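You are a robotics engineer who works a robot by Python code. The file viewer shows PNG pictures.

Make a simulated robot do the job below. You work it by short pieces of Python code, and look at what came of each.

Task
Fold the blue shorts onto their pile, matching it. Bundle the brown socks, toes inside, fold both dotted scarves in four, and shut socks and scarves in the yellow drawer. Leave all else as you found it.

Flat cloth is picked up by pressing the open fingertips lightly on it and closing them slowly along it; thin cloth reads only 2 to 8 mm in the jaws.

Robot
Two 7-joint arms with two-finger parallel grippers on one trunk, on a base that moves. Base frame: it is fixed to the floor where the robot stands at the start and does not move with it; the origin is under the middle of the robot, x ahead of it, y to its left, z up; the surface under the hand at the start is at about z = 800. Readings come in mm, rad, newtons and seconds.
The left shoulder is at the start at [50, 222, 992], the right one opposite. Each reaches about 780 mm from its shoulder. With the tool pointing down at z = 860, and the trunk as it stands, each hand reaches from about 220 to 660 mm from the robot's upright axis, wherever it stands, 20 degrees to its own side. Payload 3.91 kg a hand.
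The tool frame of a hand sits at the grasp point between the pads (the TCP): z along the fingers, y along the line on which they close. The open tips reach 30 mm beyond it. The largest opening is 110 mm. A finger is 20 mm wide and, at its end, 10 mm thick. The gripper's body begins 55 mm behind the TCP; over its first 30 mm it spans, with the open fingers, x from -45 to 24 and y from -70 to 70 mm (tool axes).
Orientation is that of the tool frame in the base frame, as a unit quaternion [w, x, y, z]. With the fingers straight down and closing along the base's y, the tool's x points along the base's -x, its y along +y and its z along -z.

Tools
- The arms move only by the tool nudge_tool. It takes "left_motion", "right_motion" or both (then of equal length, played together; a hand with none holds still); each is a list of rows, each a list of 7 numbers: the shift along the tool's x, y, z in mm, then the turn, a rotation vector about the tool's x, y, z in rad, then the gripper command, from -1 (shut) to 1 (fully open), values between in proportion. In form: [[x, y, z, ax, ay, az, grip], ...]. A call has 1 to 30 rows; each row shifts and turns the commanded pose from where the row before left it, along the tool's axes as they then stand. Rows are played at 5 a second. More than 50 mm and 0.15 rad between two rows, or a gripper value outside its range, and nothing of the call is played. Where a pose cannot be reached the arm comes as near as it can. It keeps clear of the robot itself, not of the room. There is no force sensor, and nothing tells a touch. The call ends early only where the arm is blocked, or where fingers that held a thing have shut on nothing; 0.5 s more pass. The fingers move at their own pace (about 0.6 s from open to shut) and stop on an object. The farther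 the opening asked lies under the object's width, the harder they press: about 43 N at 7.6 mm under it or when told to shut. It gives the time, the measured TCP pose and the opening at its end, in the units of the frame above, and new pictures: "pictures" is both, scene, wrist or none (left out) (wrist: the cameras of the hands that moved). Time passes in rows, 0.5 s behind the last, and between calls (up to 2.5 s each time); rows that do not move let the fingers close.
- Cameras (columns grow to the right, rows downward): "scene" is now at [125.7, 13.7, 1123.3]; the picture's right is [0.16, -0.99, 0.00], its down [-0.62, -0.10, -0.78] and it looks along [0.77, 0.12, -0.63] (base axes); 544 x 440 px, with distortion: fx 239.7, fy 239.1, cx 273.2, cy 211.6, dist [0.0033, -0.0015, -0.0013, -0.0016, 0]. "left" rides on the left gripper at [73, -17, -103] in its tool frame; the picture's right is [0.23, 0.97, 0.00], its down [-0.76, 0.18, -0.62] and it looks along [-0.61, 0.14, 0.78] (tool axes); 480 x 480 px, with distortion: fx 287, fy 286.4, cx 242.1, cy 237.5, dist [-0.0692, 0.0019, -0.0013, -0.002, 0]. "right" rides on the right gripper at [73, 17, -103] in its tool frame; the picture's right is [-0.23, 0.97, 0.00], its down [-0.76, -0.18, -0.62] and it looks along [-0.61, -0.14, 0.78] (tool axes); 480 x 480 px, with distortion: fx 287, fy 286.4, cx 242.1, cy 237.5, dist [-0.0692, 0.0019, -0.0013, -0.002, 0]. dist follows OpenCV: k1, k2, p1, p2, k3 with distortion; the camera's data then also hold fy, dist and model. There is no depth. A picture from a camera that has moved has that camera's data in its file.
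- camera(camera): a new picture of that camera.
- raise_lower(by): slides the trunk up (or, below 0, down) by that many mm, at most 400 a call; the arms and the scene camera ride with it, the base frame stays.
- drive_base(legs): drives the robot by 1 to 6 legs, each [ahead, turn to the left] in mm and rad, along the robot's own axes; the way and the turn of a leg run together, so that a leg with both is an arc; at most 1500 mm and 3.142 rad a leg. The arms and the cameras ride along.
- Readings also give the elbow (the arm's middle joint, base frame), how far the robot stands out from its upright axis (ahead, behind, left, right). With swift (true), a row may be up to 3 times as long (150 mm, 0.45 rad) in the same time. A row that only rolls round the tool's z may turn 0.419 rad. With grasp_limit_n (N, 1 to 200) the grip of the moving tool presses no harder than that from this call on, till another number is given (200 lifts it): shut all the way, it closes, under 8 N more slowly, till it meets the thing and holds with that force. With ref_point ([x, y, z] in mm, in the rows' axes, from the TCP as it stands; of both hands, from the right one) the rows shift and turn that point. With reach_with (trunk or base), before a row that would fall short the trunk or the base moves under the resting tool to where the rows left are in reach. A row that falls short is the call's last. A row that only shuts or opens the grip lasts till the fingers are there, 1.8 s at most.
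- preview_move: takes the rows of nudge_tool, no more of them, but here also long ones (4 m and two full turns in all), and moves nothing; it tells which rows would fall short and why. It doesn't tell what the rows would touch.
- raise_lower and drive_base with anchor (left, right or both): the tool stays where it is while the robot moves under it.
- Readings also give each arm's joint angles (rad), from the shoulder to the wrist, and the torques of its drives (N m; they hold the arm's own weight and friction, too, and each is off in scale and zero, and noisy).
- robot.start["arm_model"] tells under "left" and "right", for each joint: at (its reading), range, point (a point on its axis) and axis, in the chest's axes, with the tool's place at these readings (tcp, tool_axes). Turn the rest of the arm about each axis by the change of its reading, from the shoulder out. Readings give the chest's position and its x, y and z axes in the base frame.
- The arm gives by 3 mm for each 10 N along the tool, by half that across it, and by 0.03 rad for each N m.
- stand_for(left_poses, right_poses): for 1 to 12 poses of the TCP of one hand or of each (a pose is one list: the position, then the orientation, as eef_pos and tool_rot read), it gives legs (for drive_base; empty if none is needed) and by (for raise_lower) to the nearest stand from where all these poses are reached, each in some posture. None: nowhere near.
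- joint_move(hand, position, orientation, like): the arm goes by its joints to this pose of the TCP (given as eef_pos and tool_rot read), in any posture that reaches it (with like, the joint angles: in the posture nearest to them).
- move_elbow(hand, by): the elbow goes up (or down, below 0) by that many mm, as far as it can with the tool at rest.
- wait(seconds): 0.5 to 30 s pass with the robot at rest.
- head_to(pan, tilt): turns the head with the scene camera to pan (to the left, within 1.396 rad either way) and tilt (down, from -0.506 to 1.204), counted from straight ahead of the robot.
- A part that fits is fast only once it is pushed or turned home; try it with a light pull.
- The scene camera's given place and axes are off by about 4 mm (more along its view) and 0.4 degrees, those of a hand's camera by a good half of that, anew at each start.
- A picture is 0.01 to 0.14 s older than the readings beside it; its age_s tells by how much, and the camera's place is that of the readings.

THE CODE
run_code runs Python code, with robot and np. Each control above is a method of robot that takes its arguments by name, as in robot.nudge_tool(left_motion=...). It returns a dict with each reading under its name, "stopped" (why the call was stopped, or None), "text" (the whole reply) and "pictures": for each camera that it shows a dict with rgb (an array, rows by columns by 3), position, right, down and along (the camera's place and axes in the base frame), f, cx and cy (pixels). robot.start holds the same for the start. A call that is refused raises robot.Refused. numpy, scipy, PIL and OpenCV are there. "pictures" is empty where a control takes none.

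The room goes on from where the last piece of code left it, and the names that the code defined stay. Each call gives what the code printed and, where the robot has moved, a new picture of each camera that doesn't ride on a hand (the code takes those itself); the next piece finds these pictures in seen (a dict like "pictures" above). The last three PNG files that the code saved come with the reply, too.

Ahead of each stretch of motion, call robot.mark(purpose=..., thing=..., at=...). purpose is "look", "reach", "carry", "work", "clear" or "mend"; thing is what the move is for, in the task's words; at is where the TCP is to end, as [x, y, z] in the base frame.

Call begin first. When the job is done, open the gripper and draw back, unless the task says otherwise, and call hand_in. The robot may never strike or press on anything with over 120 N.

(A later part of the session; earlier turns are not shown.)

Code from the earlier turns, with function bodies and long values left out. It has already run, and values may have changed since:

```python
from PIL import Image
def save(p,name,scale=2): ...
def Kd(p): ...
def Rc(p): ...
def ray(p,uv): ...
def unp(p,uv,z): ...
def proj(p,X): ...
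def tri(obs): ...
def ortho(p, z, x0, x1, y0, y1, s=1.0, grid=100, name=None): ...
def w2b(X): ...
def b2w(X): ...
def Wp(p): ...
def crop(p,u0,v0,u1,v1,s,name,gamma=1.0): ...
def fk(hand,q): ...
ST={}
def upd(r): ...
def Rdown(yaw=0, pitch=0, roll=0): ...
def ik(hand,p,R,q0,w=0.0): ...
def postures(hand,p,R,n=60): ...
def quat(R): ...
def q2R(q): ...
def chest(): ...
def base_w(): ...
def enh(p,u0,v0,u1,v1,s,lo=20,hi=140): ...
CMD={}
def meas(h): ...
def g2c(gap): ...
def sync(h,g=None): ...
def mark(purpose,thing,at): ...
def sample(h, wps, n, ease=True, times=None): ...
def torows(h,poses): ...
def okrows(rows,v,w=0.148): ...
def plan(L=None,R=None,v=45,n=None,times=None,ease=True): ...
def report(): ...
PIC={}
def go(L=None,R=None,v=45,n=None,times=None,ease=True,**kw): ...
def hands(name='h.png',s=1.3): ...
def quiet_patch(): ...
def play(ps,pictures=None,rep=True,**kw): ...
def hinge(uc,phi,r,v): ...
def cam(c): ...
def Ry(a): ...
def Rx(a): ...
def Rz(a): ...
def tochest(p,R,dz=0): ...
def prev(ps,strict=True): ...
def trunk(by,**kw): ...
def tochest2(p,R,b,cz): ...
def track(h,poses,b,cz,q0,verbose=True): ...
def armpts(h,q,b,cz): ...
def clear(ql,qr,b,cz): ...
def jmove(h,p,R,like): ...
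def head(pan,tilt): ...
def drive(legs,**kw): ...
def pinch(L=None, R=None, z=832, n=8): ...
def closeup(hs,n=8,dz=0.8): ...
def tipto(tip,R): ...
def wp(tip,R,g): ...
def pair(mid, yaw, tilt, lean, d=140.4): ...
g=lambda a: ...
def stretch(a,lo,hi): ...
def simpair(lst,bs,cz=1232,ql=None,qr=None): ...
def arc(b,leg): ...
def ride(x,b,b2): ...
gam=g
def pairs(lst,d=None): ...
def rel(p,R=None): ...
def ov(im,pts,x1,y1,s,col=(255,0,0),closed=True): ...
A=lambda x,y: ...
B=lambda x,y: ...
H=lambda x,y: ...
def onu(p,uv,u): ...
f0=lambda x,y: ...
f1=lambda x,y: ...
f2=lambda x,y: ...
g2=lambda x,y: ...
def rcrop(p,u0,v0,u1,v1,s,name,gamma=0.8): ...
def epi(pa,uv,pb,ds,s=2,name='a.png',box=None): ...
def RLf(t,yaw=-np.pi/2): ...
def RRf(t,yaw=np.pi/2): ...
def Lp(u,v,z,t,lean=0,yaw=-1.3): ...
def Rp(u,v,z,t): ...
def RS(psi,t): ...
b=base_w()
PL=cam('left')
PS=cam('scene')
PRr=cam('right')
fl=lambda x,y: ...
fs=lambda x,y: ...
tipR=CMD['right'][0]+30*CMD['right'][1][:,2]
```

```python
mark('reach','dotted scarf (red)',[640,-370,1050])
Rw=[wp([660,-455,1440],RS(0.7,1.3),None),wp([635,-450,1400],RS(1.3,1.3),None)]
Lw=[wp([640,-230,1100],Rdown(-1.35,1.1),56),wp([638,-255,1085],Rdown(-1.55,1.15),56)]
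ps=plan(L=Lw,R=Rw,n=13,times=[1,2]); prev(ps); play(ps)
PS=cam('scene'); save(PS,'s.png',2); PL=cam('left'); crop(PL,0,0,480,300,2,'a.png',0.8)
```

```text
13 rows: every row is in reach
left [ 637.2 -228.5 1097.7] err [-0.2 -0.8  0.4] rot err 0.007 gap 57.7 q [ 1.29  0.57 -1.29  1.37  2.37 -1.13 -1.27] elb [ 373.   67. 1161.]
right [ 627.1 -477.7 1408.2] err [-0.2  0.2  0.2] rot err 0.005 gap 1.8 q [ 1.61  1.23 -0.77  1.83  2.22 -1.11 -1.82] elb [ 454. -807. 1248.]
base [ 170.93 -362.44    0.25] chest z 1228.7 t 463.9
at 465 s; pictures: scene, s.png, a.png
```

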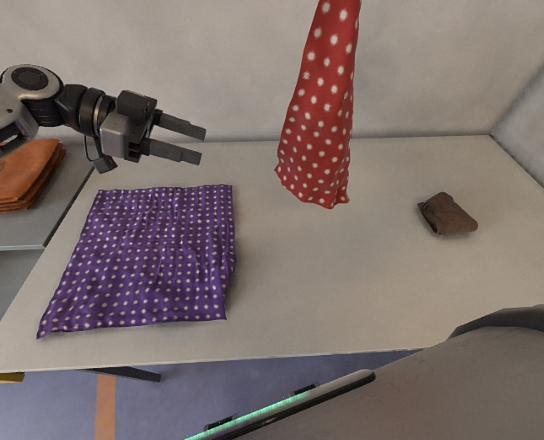

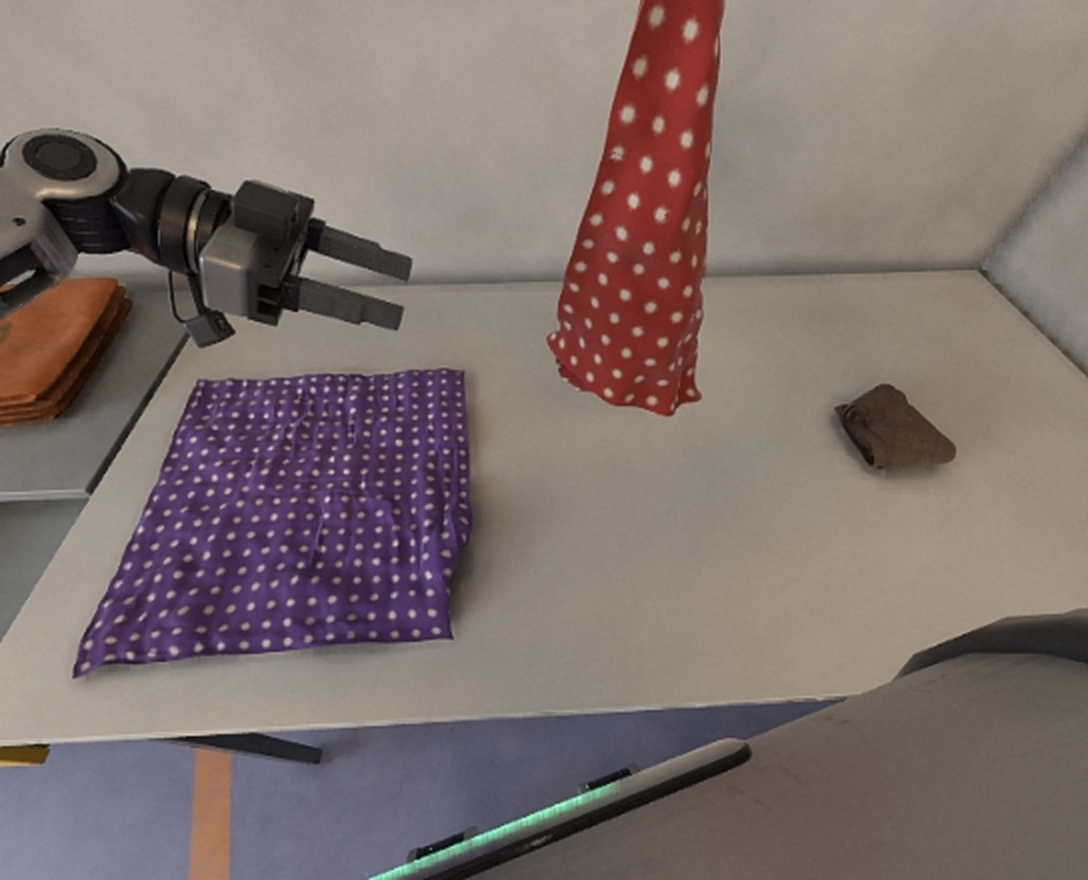

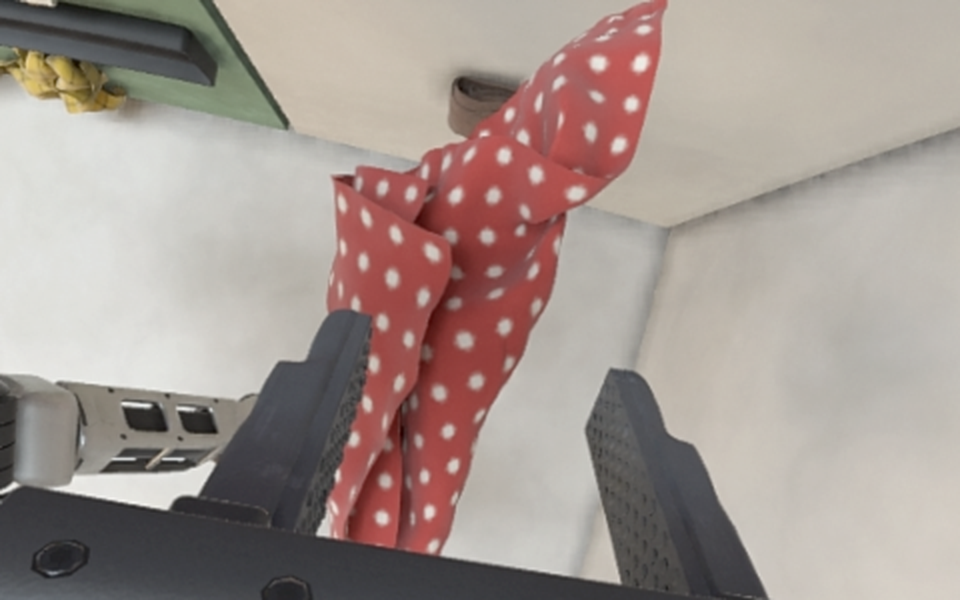

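```python
PS=cam('scene'); PL=cam('left')
rcrop(PL,140,30,340,280,4,'a.png',0.75); rcrop(PS,260,100,370,220,8,'b.png',0.75)
```

```text
at 465 s; pictures: a.png, b.png
```

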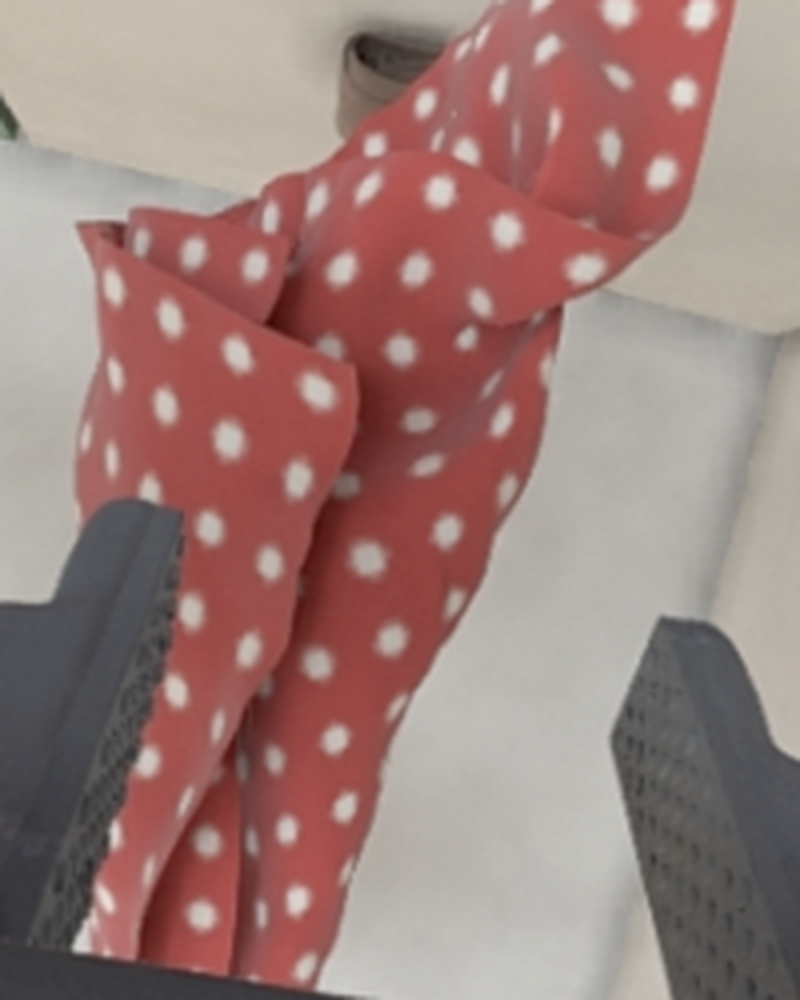

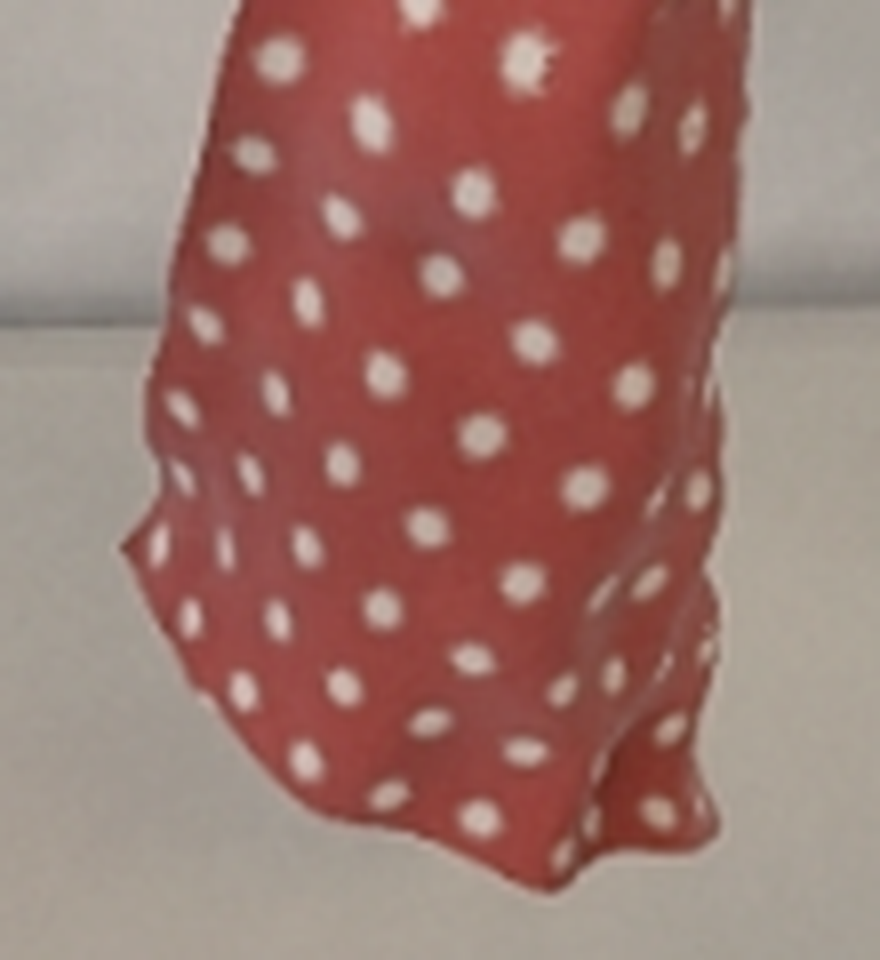

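```python
fl=lambda x,y:np.array([140+x/4-0.5,30+y/4-0.5]); fs=lambda x,y:np.array([260+x/8-0.5,100+y/8-0.5])
for nm,a,c in [('X',(355,365),(120,548)),('d11',(317,390),(158,545)),('d21',(237,354),(191,619)),('d31',(170,318),(243,690)),('d41',(113,287),(305,761)),('d12',(298,479),(182,478)),('d13',(270,563),(182,408)),('d22',(229,440),(226,548))]:
    X,e=tri([(PL,fl(*a)),(PS,fs(*c))]); print(nm,X.round(),e)
for nm,uv in (('Yin',(292,237)),('Yd',(256,265)),('wing',(650,238)),('wing2',(440,190))):
    r_=ray(PL,fl(*uv))[0]; r_/=np.linalg.norm(r_)
    print(nm,[(PL['position']+d*r_).round().tolist() for d in (260,280,300,320)])
```

```text
X [ 631. -377. 1037.] [array([1.4, 2.7]), array([-0.1,  1.4])]
d11 [ 624. -385. 1043.] [array([1.6, 2.9]), array([-0.1,  1.6])]
d21 [ 604. -391. 1038.] [array([1.6, 2.7]), array([-0.2,  1.5])]
d31 [ 587. -402. 1032.] [array([1.8, 2.7]), array([-0.2,  1.6])]
d41 [ 571. -414. 1026.] [array([1.7, 2.5]), array([-0.3,  1.5])]
d12 [ 623. -390. 1063.] [array([1.4, 2.6]), array([-0. ,  1.6])]
d13 [ 620. -389. 1084.] [array([1.4, 2.8]), array([0.1, 1.8])]
d22 [ 606. -399. 1057.] [array([1.6, 2.9]), array([-0.1,  1.8])]
Yin [[611.0, -359.0, 1016.0], [611.0, -378.0, 1011.0], [610.0, -398.0, 1007.0], [610.0, -417.0, 1002.0]]
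Yd [[605.0, -360.0, 1022.0], [604.0, -380.0, 1018.0], [603.0, -399.0, 1014.0], [602.0, -419.0, 1011.0]]
wing [[681.0, -347.0, 1001.0], [686.0, -366.0, 996.0], [691.0, -385.0, 990.0], [696.0, -403.0, 985.0]]
wing2 [[639.0, -354.0, 1001.0], [640.0, -374.0, 995.0], [642.0, -393.0, 990.0], [643.0, -412.0, 984.0]]
at 465 s; pictures: none, as the robot has not moved
```

```python
RL=Rdown(-1.9,1.15); zt=RL[:,2]
tipL=np.array([617,-394,1038.])
ps=plan(L=[wp(tipL-55*zt,RL,48),wp(tipL,RL,48)],v=28); prev(ps); play(ps)
PL=cam('left'); crop(PL,0,0,480,300,2,'a.png',0.8); PS=cam('scene'); rcrop(PS,220,100,370,220,6,'b.png')
```

```text
8 rows: every row is in reach
left [ 625.7 -368.8 1049.8] err [-0.1 -0.7 -0.5] rot err 0.005 gap 49.7 q [ 1.26  0.12 -1.38  1.03  2.37 -1.28 -1.47] elb [ 437.  -50. 1143.]
right [ 627.4 -477.4 1408. ] err [ 0.1  0.4 -0. ] rot err 0.006 gap 1.8 q [ 1.61  1.23 -0.77  1.83  2.22 -1.11 -1.82] elb [ 454. -807. 1248.]
base [ 170.93 -362.44    0.25] chest z 1228.9 t 467.1
at 467 s; pictures: scene, a.png, b.png
```

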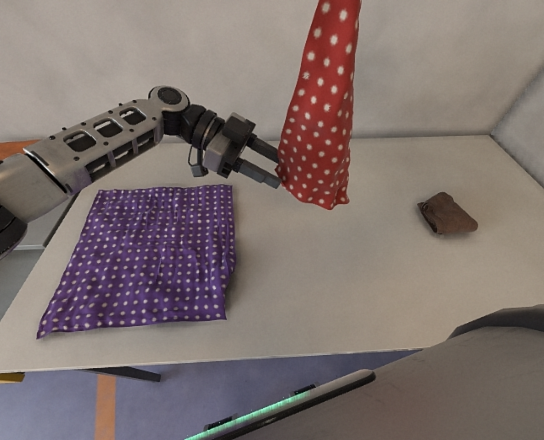

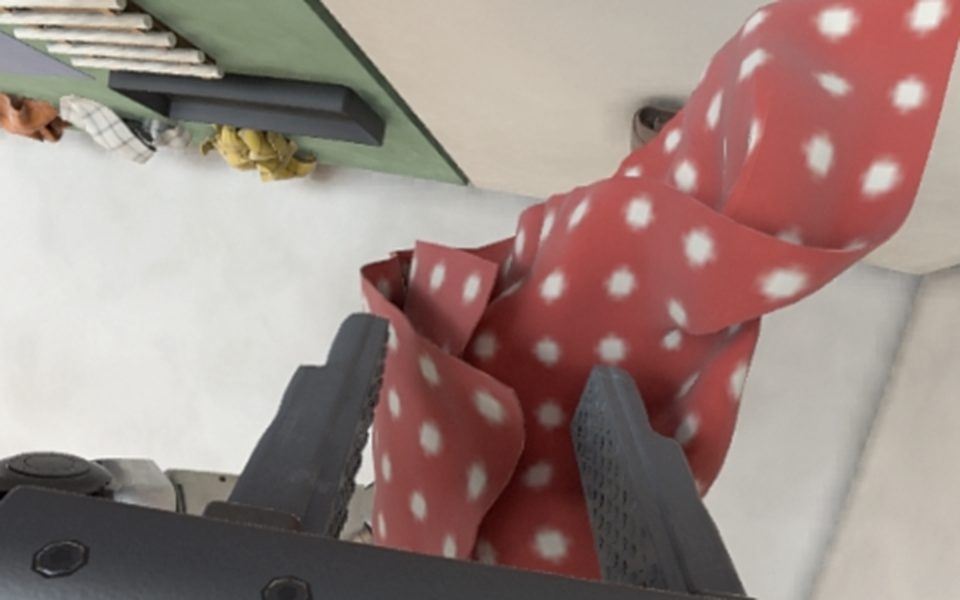

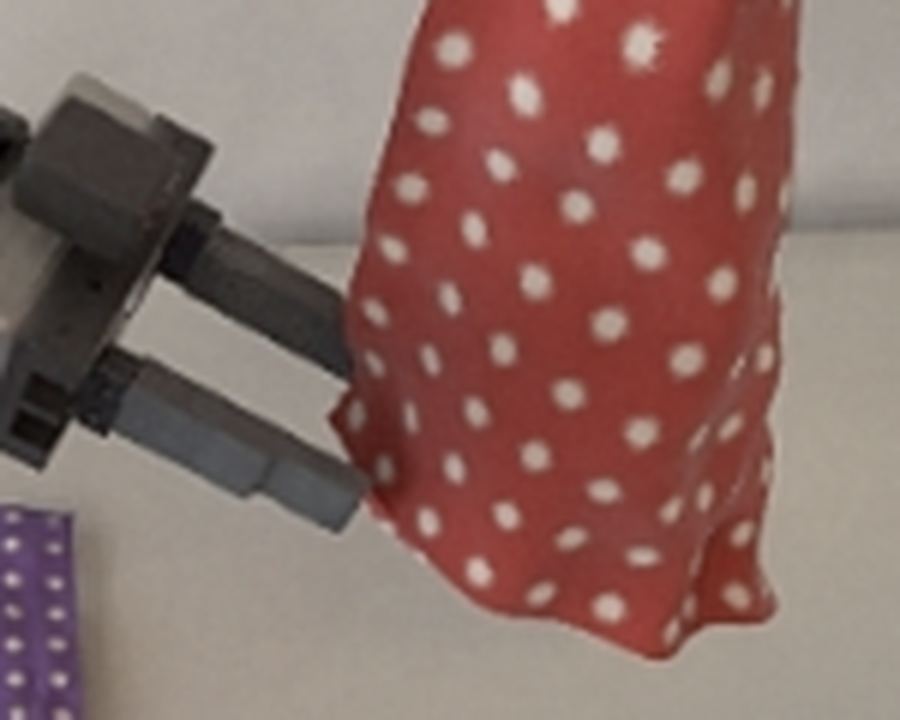

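```python
go(L=[(None,None,0)],n=1)
PL=cam('left'); crop(PL,0,0,480,300,2,'a.png',0.8)
```

```text
left [ 626.1 -368.5 1049.8] err [ 0.2 -0.4 -0.5] rot err 0.001 gap 1.8 q [ 1.26  0.12 -1.38  1.02  2.37 -1.29 -1.48] elb [ 439.  -51. 1143.]
right [ 627.4 -477.5 1408. ] err [ 0.1  0.3 -0. ] rot err 0.006 gap 1.8 q [ 1.61  1.23 -0.77  1.83  2.22 -1.11 -1.82] elb [ 454. -807. 1248.]
base [ 170.93 -362.44    0.25] chest z 1228.9 t 467.9
at 468 s; pictures: scene, a.png
```

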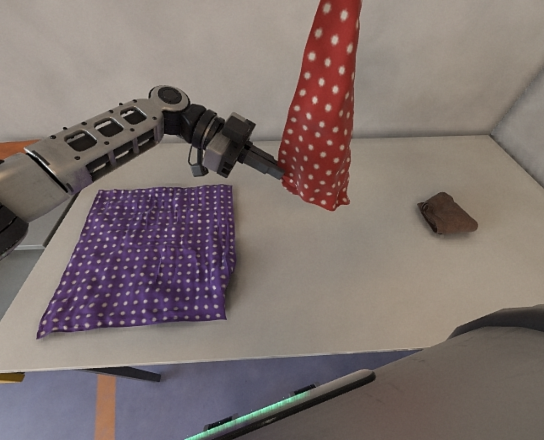

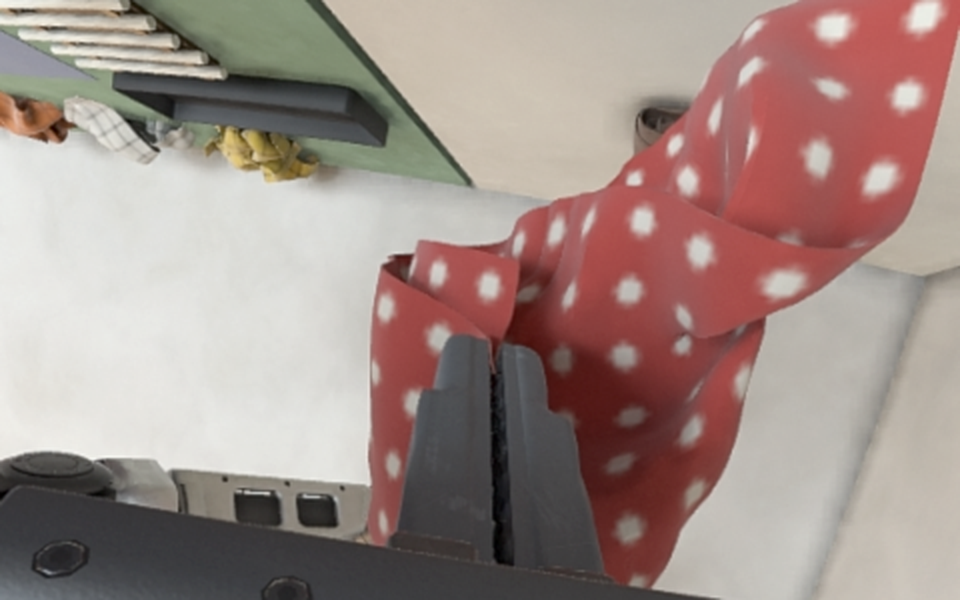

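```python
def HL(u,v,z,t,lean=0,yaw=-1.4): return wp([u,v,z],Rx(lean)@Ry(-t)@Rdown(yaw),None)
def HR(u,v,z,t,lean=0,yaw=1.75): return wp([u,v,z],Rx(lean)@Ry(-t)@Rdown(yaw),None)
path=[(700,1240,0.9),(675,1170,0.7),(570,1060,0.3),(505,995,0.0),(530,930,-0.1),(600,880,-0.1),(660,812,-0.05)]
for hd in (0.25,-0.05,-0.4):
    bb=np.array([b[0],b[1],hd]); print('heading',hd)
    _=track('left',[HL(u,-320,z,t)[:2] for u,z,t in path],bb,1229,[1.8,0.8,-1.4,1.5,1.5,-1.2,-1.0])
    _=track('right',[HR(u,-690,z,t)[:2] for u,z,t in path],bb,1229,[1.7,1.0,-1.2,1.6,1.3,-1.2,-1.0])
```

```text
heading 0.25
left [ 677. -320. 1259.] [ 1.93  0.12 -1.47  1.62  1.07 -1.43 -0.1 ] m 0.52 e 0.0 0.00 elb [ 430.  -51. 1335.] wr [ 528. -320. 1377.]
left [ 656. -320. 1193.] [ 1.84  0.12 -1.5   1.65  1.17 -1.46 -0.09] m 0.52 e 0.0 0.00 elb [ 438.  -49. 1310.] wr [ 533. -320. 1338.]
left [ 561. -320. 1089.] [ 1.69  0.15 -1.54  1.83  1.4  -1.54  0.03] m 0.46 e 0.0 0.00 elb [ 444.  -38. 1264.] wr [ 505. -320. 1270.]
left [ 505. -320. 1025.] [ 1.54  0.15 -1.59  1.83  1.54 -1.55  0.04] m 0.45 e 0.0 0.00 elb [ 446.  -37. 1221.] wr [ 505. -320. 1215.]
left [ 533. -320.  960.] [ 1.42  0.1  -1.67  1.6   1.52 -1.49 -0.14] m 0.50 e 0.0 0.00 elb [ 448.  -53. 1183.] wr [ 552. -320. 1149.]
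left [ 603. -320.  910.] [ 1.34 -0.04 -1.7   1.17  1.49 -1.43 -0.42] m 0.36 e 0.0 0.00 elb [ 452.  -95. 1160.] wr [ 622. -320. 1099.]
left [ 661. -320.  842.] [ 1.21 -0.29 -1.74  0.56  1.46 -1.29 -0.76] m 0.11 e 0.1 0.00 elb [ 442. -171. 1126.] wr [ 671. -320. 1032.]
right [ 677. -690. 1259.] [ 1.74  1.66 -1.16  2.13  1.28 -1.38 -1.05] m 0.38 e 0.0 0.00 elb [ 339. -856. 1235.] wr [ 528. -690. 1377.]
right [ 656. -690. 1193.] [ 1.67  1.71 -1.24  2.18  1.35 -1.4  -1.04] m 0.34 e 0.0 0.00 elb [ 325. -859. 1233.] wr [ 533. -690. 1338.]
right [ 561. -690. 1089.] [ 1.56  1.88 -1.39  2.34  1.49 -1.46 -1.03] m 0.17 e 0.0 0.00 elb [ 277. -864. 1233.] wr [ 505. -690. 1270.]
right [ 505. -690. 1025.] [ 1.45  1.89 -1.53  2.35  1.54 -1.49 -1.03] m 0.16 e 0.0 0.00 elb [ 276. -863. 1239.] wr [ 505. -690. 1215.]
right [ 533. -690.  960.] [ 1.34  1.69 -1.66  2.15  1.49 -1.37 -1.04] m 0.37 e 0.0 0.00 elb [ 332. -858. 1231.] wr [ 552. -690. 1149.]
right [ 603. -690.  910.] [ 1.28  1.44 -1.69  1.82  1.49 -1.26 -1.12] m 0.70 e 0.0 0.00 elb [ 399. -836. 1210.] wr [ 622. -690. 1099.]
right [ 661. -690.  842.] [ 1.17  1.22 -1.72  1.48  1.5  -1.08 -1.22] m 0.85 e 0.0 0.00 elb [ 449. -802. 1179.] wr [ 671. -690. 1032.]
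heading -0.05
left [ 677. -320. 1259.] [ 1.93  0.47 -1.46  1.89  1.06 -1.62  0.02] m 0.39 e 0.0 0.00 elb [ 493.  -38. 1327.] wr [ 528. -320. 1377.]
left [ 656. -320. 1193.] [ 1.83  0.48 -1.48  1.93  1.16 -1.63  0.06] m 0.38 e 0.0 0.00 elb [ 501.  -36. 1301.] wr [ 533. -320. 1338.]
left [ 561. -320. 1089.] [ 1.66  0.5  -1.52  2.09  1.39 -1.64  0.23] m 0.37 e 0.0 0.00 elb [ 507.  -32. 1255.] wr [ 505. -320. 1270.]
left [ 505. -320. 1025.] [ 1.51  0.5  -1.56  2.1   1.52 -1.58  0.25] m 0.41 e 0.0 0.00 elb [ 508.  -31. 1213.] wr [ 505. -320. 1215.]
left [ 533. -320.  960.] [ 1.39  0.48 -1.63  1.9   1.47 -1.49  0.07] m 0.51 e 0.0 0.00 elb [ 506.  -37. 1178.] wr [ 552. -320. 1149.]
left [ 603. -320.  910.] [ 1.32  0.4  -1.66  1.54  1.44 -1.41 -0.18] m 0.59 e 0.0 0.00 elb [ 510.  -61. 1158.] wr [ 622. -320. 1099.]
left [ 661. -320.  842.] [ 1.23  0.26 -1.7   1.15  1.39 -1.27 -0.41] m 0.66 e 0.0 0.00 elb [ 509. -101. 1128.] wr [ 671. -320. 1032.]
right [ 677. -690. 1259.] [ 1.72  1.17 -1.23  1.93  1.2  -1.31 -1.03] m 0.58 e 0.0 0.00 elb [ 328. -859. 1255.] wr [ 528. -690. 1377.]
right [ 656. -690. 1193.] [ 1.65  1.2  -1.28  1.97  1.28 -1.36 -1.02] m 0.54 e 0.0 0.00 elb [ 322. -863. 1245.] wr [ 533. -690. 1338.]
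right [ 561. -690. 1089.] [ 1.54  1.32 -1.38  2.14  1.44 -1.49 -0.98] m 0.37 e 0.0 0.00 elb [ 287. -875. 1230.] wr [ 505. -690. 1270.]
right [ 505. -690. 1025.] [ 1.44  1.33 -1.48  2.15  1.53 -1.56 -0.98] m 0.36 e 0.0 0.00 elb [ 284. -876. 1219.] wr [ 505. -690. 1215.]
right [ 533. -690.  960.] [ 1.33  1.18 -1.56  1.93  1.48 -1.49 -1.05] m 0.52 e 0.0 0.00 elb [ 324. -861. 1198.] wr [ 552. -690. 1149.]
right [ 603. -690.  910.] [ 1.27  0.95 -1.58  1.56  1.45 -1.4  -1.18] m 0.60 e 0.0 0.00 elb [ 379. -826. 1174.] wr [ 622. -690. 1099.]
right [ 661. -690.  842.] [ 1.18  0.73 -1.59  1.16  1.43 -1.25 -1.34] m 0.76 e 0.0 0.00 elb [ 419. -780. 1139.] wr [ 671. -690. 1032.]
heading -0.4
left [ 677. -320. 1259.] [ 1.95  0.92 -1.42  2.19  1.1  -1.84  0.1 ] m 0.17 e 0.0 0.00 elb [ 558.  -42. 1305.] wr [ 528. -320. 1377.]
left [ 656. -320. 1193.] [ 1.85  0.94 -1.45  2.24  1.21 -1.8   0.19] m 0.20 e 0.0 0.00 elb [ 561.  -38. 1284.] wr [ 533. -320. 1338.]
left [ 561. -320. 1089.] [ 1.67  0.95 -1.5   2.4   1.43 -1.71  0.43] m 0.12 e 0.0 0.00 elb [ 567.  -39. 1250.] wr [ 505. -320. 1270.]
left [ 505. -320. 1025.] [ 1.5   0.95 -1.56  2.41  1.51 -1.57  0.46] m 0.10 e 0.0 0.00 elb [ 567.  -38. 1216.] wr [ 505. -320. 1215.]
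left [ 533. -320.  960.] [ 1.36  0.96 -1.65  2.22  1.43 -1.44  0.26] m 0.30 e 0.0 0.00 elb [ 562.  -34. 1189.] wr [ 552. -320. 1149.]
left [ 603. -320.  910.] [ 1.3   0.91 -1.68  1.9   1.4  -1.34  0.01] m 0.61 e 0.0 0.00 elb [ 566.  -47. 1174.] wr [ 622. -320. 1099.]
left [ 661. -320.  842.] [ 1.21  0.8  -1.71  1.58  1.34 -1.19 -0.16] m 0.81 e 0.0 0.00 elb [ 571.  -75. 1147.] wr [ 671. -320. 1032.]
right [ 677. -690. 1259.] [ 1.73  0.63 -1.3   1.6   1.2  -1.18 -1.12] m 0.83 e 0.0 0.00 elb [ 297. -830. 1274.] wr [ 528. -690. 1377.]
right [ 656. -690. 1193.] [ 1.67  0.64 -1.35  1.63  1.27 -1.26 -1.13] m 0.74 e 0.0 0.00 elb [ 296. -833. 1259.] wr [ 533. -690. 1338.]
right [ 561. -690. 1089.] [ 1.59  0.76 -1.46  1.82  1.43 -1.45 -1.08] m 0.55 e 0.0 0.00 elb [ 268. -851. 1235.] wr [ 505. -690. 1270.]
right [ 505. -690. 1025.] [ 1.51  0.76 -1.54  1.83  1.53 -1.57 -1.09] m 0.44 e 0.0 0.00 elb [ 266. -852. 1216.] wr [ 505. -690. 1215.]
right [ 533. -690.  960.] [ 1.41  0.62 -1.61  1.58  1.49 -1.53 -1.18] m 0.48 e 0.0 0.00 elb [ 301. -828. 1188.] wr [ 552. -690. 1149.]
right [ 603. -690.  910.] [ 1.34  0.36 -1.62  1.11  1.47 -1.45 -1.38] m 0.56 e 0.0 0.00 elb [ 353. -774. 1163.] wr [ 622. -690. 1099.]
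right [ 661. -690.  842.] [ 1.23 -0.03 -1.61  0.34  1.48 -1.28 -1.76] m 0.30 e 0.2 0.00 elb [ 399. -668. 1128.] wr [ 670. -690. 1032.]
at 468 s; pictures: none, as the robot has not moved
```

```python
mark('work','dotted scarf (red)',[690,-505,1260])
drive([[0,-0.65]])
b=base_w()
tl=CMD['left'][0]+22*CMD['left'][1][:,2]; tr=CMD['right'][0]+30*CMD['right'][1][:,2]; print(tl,tr,np.linalg.norm(tl-tr))
Lw=[wp([640,-450,1230],Rx(-0.55)@Ry(-0.4)@Rdown(-1.7),None),HL(710,-325,1250,0.75,0.1)]
Rw=[wp([620,-690,1370],RS(0.45,1.1),None),HR(710,-685,1250,0.9)]
_=track('left',[w[:2] for w in Lw],b,1229,ST['left_joint angles']); _=track('right',[w[:2] for w in Rw],b,1229,ST['right_joint angles'])
ps=plan(L=Lw,R=Rw,v=40,times=[1.4,2.3])
print([int(np.linalg.norm((a[0]+24*a[1][:,2])-(c[0]+30*c[1][:,2]))) for a,c in zip(ps['left'],ps['right'])])
prev(ps)
```

```text
left [ 531.5 -642.3 1049.9] err [0. 0. 0.] rot err 0.000 gap 1.8 q [ 1.26  0.12 -1.38  1.02  2.37 -1.29 -1.48] elb [ 573. -276. 1143.]
right [ 465.9 -730.1 1407.5] err [0. 0. 0.] rot err 0.000 gap 1.8 q [ 1.61  1.23 -0.77  1.83  2.22 -1.11 -1.82] elb [ 128. -886. 1248.]
base [ 172.63 -364.96   -0.4 ] chest z 1228.9 t 470.5
[ 514.78 -653.47 1040.92] [ 488.82 -712.47 1399.54] 364.3692810404925
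left [ 628. -436. 1254.] [ 1.78  0.78 -1.18  2.02  1.48 -1.5   0.07] m 0.50 e 0.0 0.00 elb [ 581.  -83. 1283.] wr [ 554. -344. 1403.]
left [ 690. -327. 1272.] [ 1.97  0.82 -1.39  1.99  1.23 -1.92 -0.05] m 0.08 e 0.0 0.00 elb [ 567.  -68. 1316.] wr [ 560. -341. 1410.]
right [ 596. -702. 1384.] [ 1.8   0.84 -1.05  1.61  1.76 -1.15 -1.54] m 0.86 e 0.0 0.00 elb [ 239. -862. 1286.] wr [ 443. -775. 1470.]
right [ 687. -685. 1269.] [ 1.76  0.59 -1.31  1.56  1.22 -1.18 -1.12] m 0.82 e 0.0 0.00 elb [ 308. -825. 1282.] wr [ 538. -685. 1387.]
[355, 334, 312, 292, 277, 267, 261, 260, 264, 271, 282, 293, 303, 315, 328, 342, 354, 359]
18 rows: every row is in reach
at 471 s; pictures: scene
```

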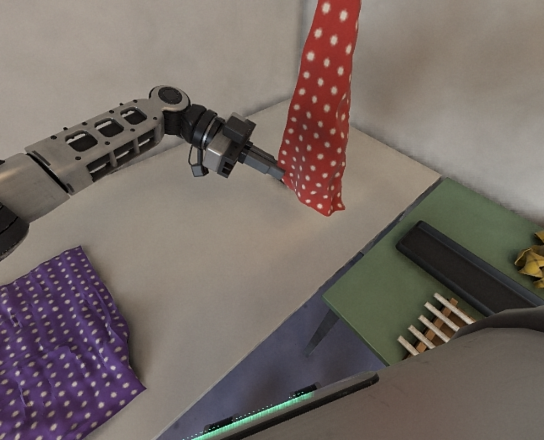

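```python
Lw=[wp([640,-450,1230],Rx(-0.55)@Ry(-0.4)@Rdown(-1.7),None),HL(720,-326,1255,0.8,-0.15)]
Rw=[wp([620,-690,1370],RS(0.45,1.1),None),HR(720,-684,1255,0.9)]
ps=plan(L=Lw,R=Rw,v=40,times=[1.4,2.3]); prev(ps); play(ps)
PS=cam('scene'); save(PS,'s.png',2); hands('h.png')
```

```text
18 rows: every row is in reach
left [ 698.1 -322.7 1275.4] err [-0.4  0.2 -0.3] rot err 0.003 gap 1.8 q [ 2.33  0.95 -1.8   2.06  1.34 -1.51  0.13] elb [ 524.  -21. 1355.]
right [ 695.8 -684.9 1273.6] err [-0.7 -0.9 -0. ] rot err 0.004 gap 1.8 q [ 1.78  0.56 -1.33  1.5   1.23 -1.17 -1.14] elb [ 313. -819. 1287.]
base [ 172.65 -365.06   -0.4 ] chest z 1228.9 t 477.6
at 478 s; pictures: scene, s.png, h.png
```

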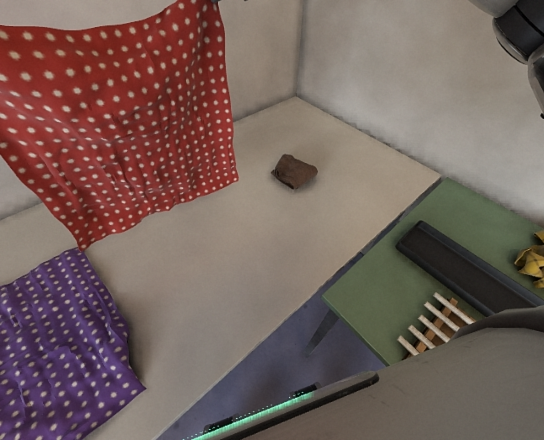

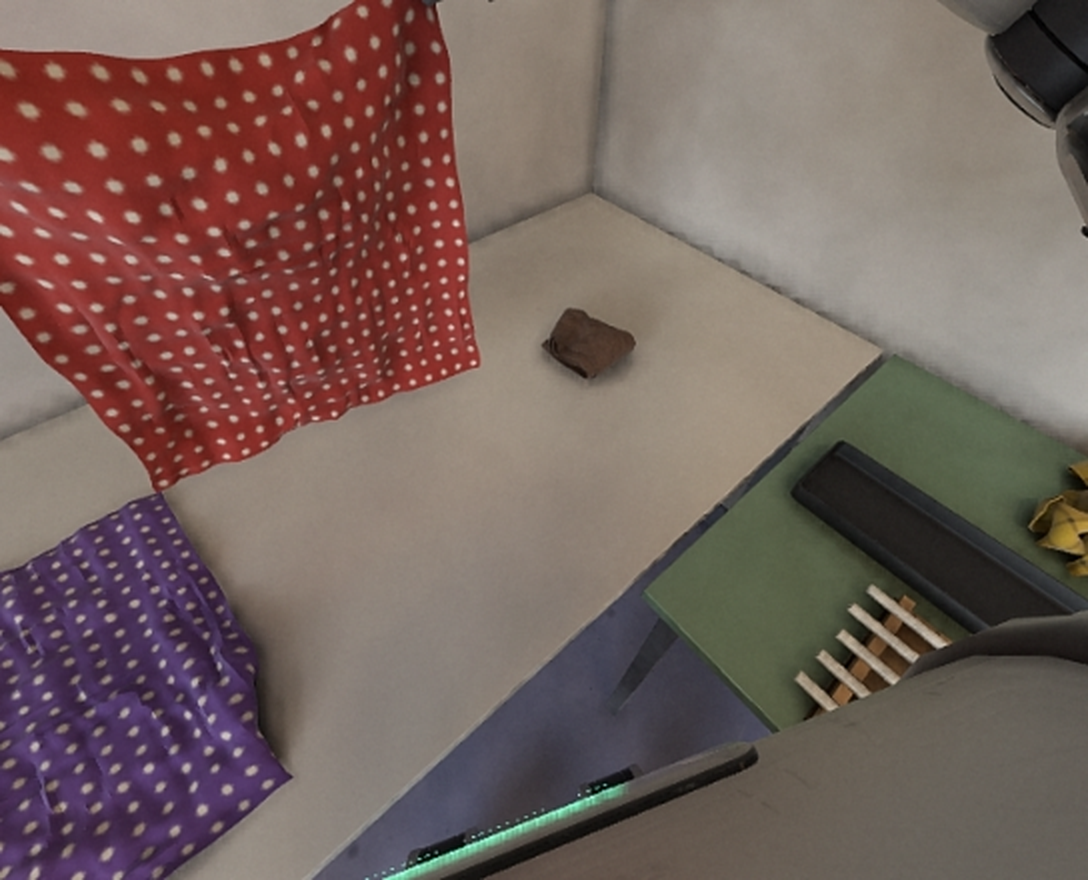

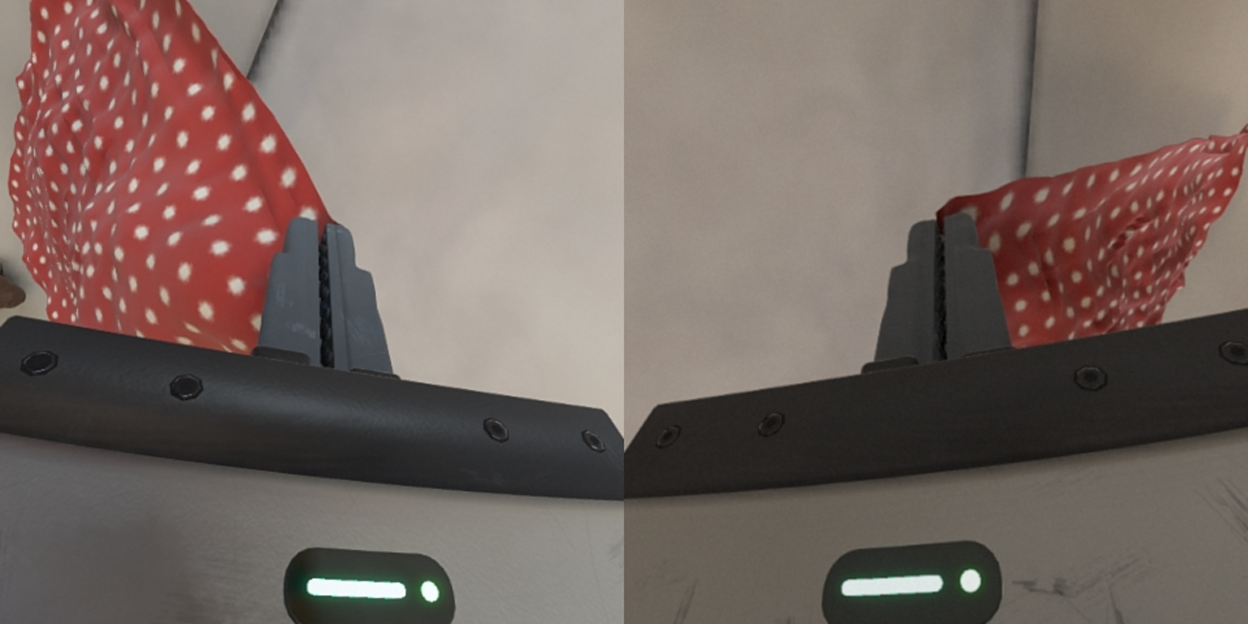

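```python
PRr=PIC['right']; PLl=PIC['left']
for uv in [(80,246),(240,182.5),(160,210),(90,28)]:
    r_=ray(PS,np.array(uv,float))[0]
    print(uv,[(PS['position']+(uu-PS['position'][0])/r_[0]*r_).round().tolist() for uu in (680,700,720,740,760)])
rcrop(PRr,230,60,480,280,4,'a.png',0.7); rcrop(PLl,0,0,280,280,4,'b.png',0.8)
```

```text
(80, 246) [[680.0, -299.0, 945.0], [700.0, -293.0, 925.0], [720.0, -287.0, 906.0], [740.0, -280.0, 887.0], [760.0, -274.0, 868.0]]
(240, 182.5) [[680.0, -659.0, 884.0], [700.0, -670.0, 862.0], [720.0, -681.0, 840.0], [740.0, -693.0, 818.0], [760.0, -704.0, 796.0]]
(160, 210) [[680.0, -452.0, 932.0], [700.0, -453.0, 912.0], [720.0, -454.0, 892.0], [740.0, -455.0, 872.0], [760.0, -456.0, 852.0]]
(90, 28) [[680.0, -489.0, 1252.0], [700.0, -491.0, 1247.0], [720.0, -494.0, 1243.0], [740.0, -497.0, 1239.0], [760.0, -500.0, 1234.0]]
at 478 s; pictures: a.png, b.png
```

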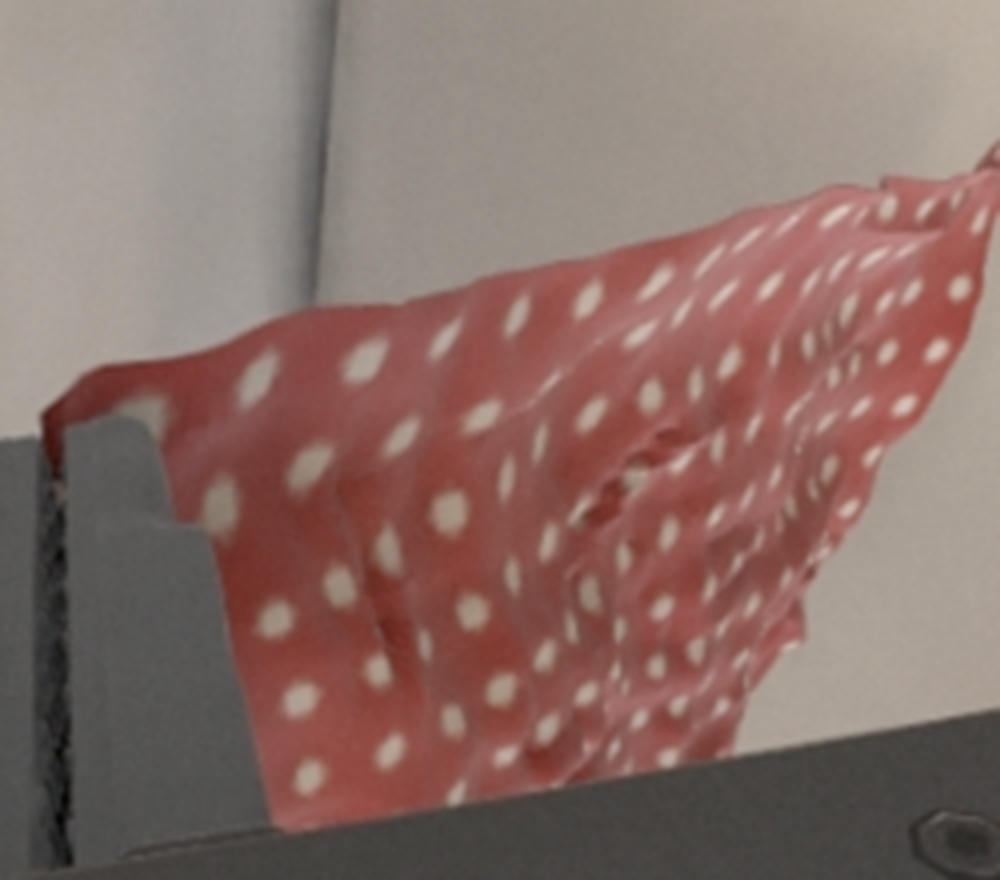

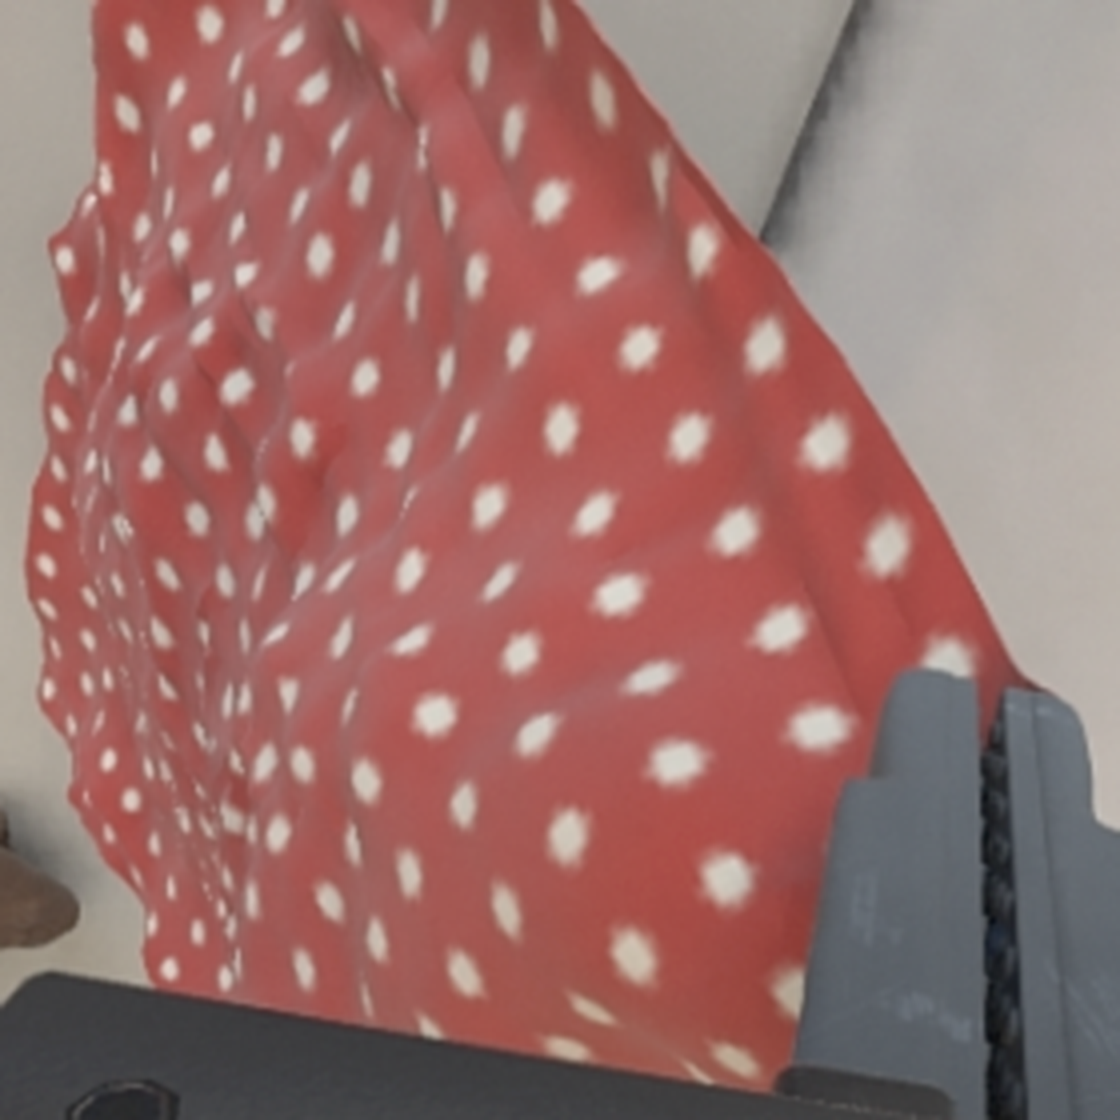

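```python
vl,vr=-345,-714
pa=[(715,1190,0.7,-0.15),(610,1125,0.45,-0.15),(520,1085,0.2,-0.1),(500,1010,0.05,0.0)]
Lw=[HL(u,vl,z,t,ln) for u,z,t,ln in pa]; Rw=[HR(u,vr,z,t+0.1) for u,z,t,ln in pa]
_=track('left',[w[:2] for w in Lw],b,1229,ST['left_joint angles'])
ps=plan(L=Lw,R=Rw,v=28,times=[75,200,300,385]); prev(ps); play(ps)
PS=cam('scene'); save(PS,'s.png',2); hands('h.png')
```

```text
left [ 696. -342. 1213.] [ 2.21  0.92 -1.85  2.09  1.32 -1.44  0.21] m 0.42 e 0.0 0.00 elb [ 539.  -34. 1341.] wr [ 573. -320. 1356.]
left [ 597. -341. 1152.] [ 2.18  0.95 -1.84  2.34  1.51 -1.44  0.4 ] m 0.18 e 0.0 0.00 elb [ 540.  -28. 1332.] wr [ 514. -315. 1321.]
left [ 514. -342. 1114.] [ 2.13  0.88 -1.82  2.45  1.72 -1.4   0.54] m 0.06 e 0.0 0.00 elb [ 551.  -47. 1333.] wr [ 476. -324. 1300.]
left [ 499. -345. 1040.] [ 1.94  0.78 -1.95  2.41  1.62 -1.33  0.57] m 0.11 e 0.0 0.00 elb [ 576.  -80. 1303.] wr [ 489. -345. 1230.]
17 rows: every row is in reach
left [ 498.2 -345.3 1039.5] err [-0.3 -0.3 -0.5] rot err 0.007 gap 1.8 q [ 1.95  0.78 -1.96  2.41  1.61 -1.32  0.58] elb [ 577.  -81. 1305.]
right [ 495.8 -714.3 1039.6] err [ 0.3 -0.3 -0.1] rot err 0.004 gap 1.8 q [ 1.54  0.92 -1.53  1.97  1.47 -1.47 -1.1 ] elb [ 226. -872. 1223.]
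base [ 172.63 -364.96   -0.4 ] chest z 1228.6 t 483.3
at 484 s; pictures: scene, s.png, h.png
```

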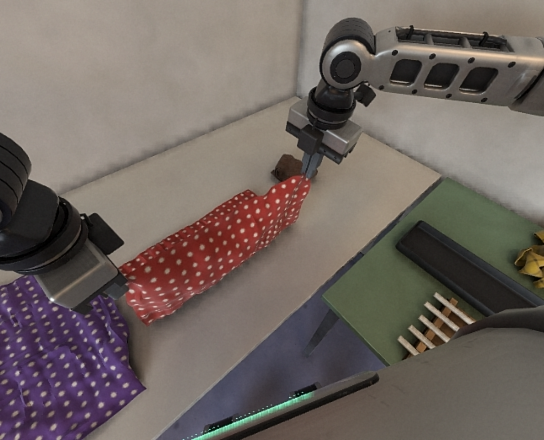

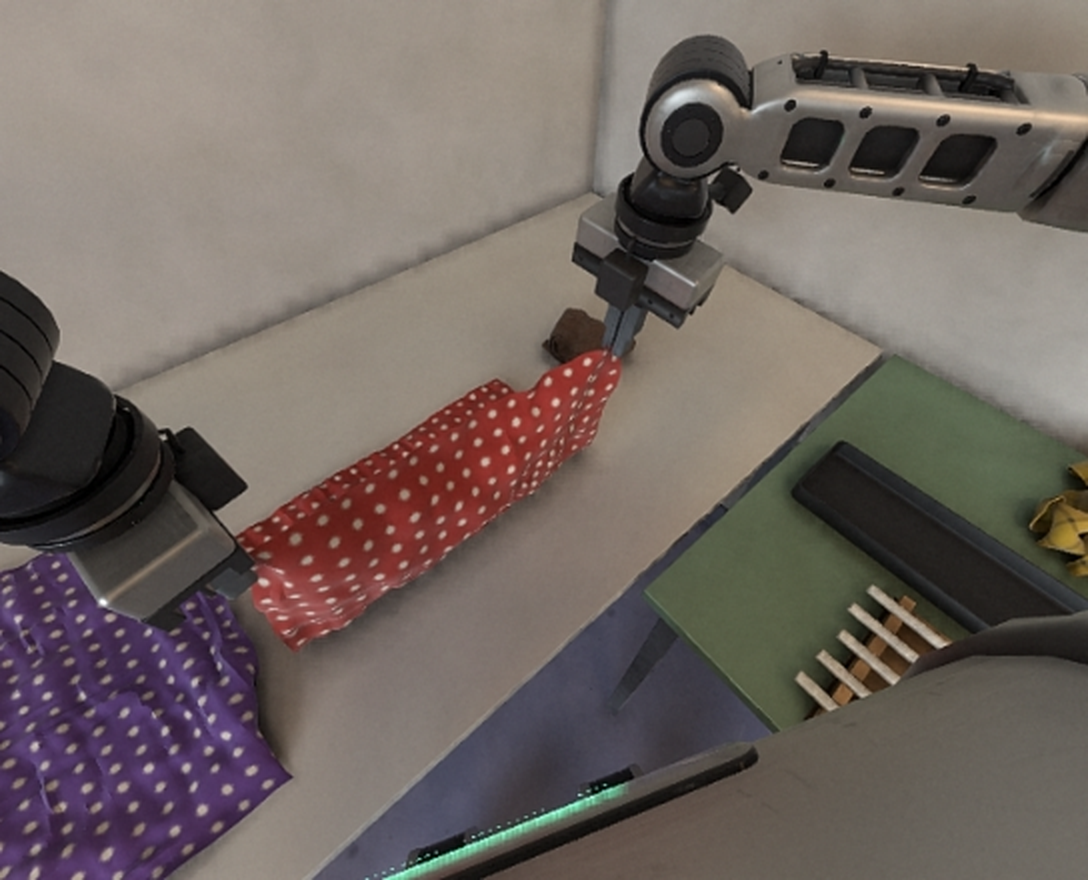

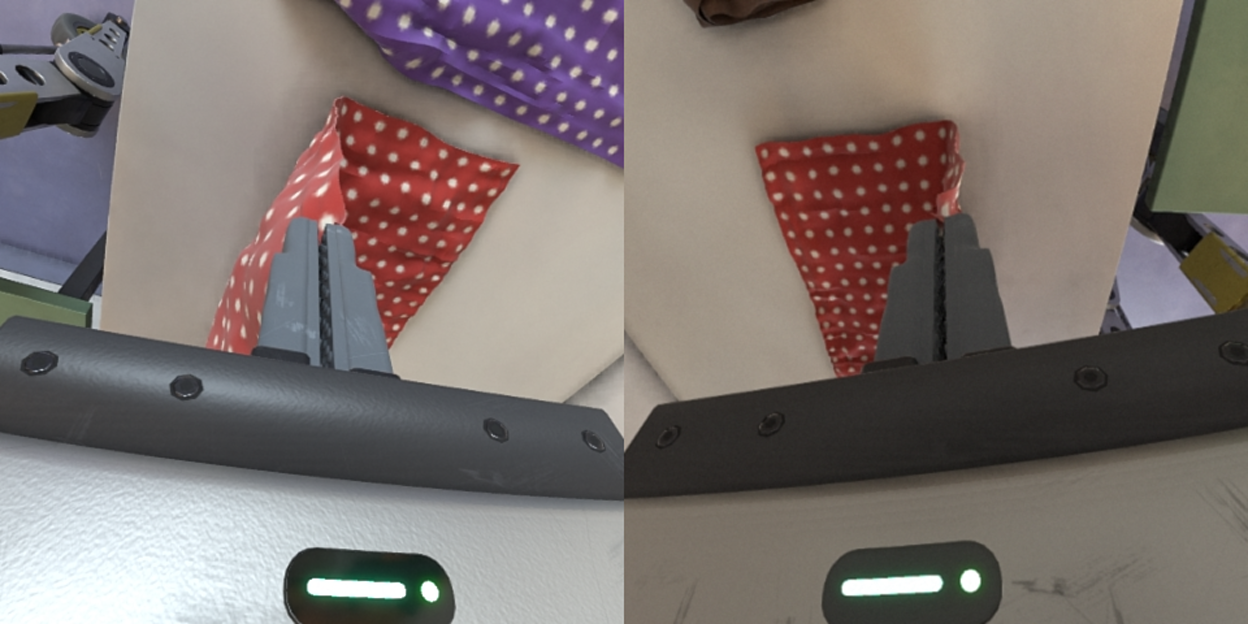

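```python
PLl=PIC['left']; PRr=PIC['right']
cl=unp(PLl,np.array([[518/1.3,165/1.3]]),803)[0]; cr=unp(PRr,np.array([[756/1.3-480,145/1.3]]),803)[0]
print(cl,cr,np.linalg.norm(cl-cr))
a=ortho(PLl,803,400,800,-520,-230,s=2.2,grid=50); c_=ortho(PRr,803,400,800,-810,-520,s=2.2,grid=50)
Image.fromarray(gam(np.hstack([a,c_]))).save('o.png')
```

```text
[ 699.63 -298.76  803.  ] [ 709.36 -704.72  803.  ] 406.0799887827946
at 484 s; pictures: o.png
```

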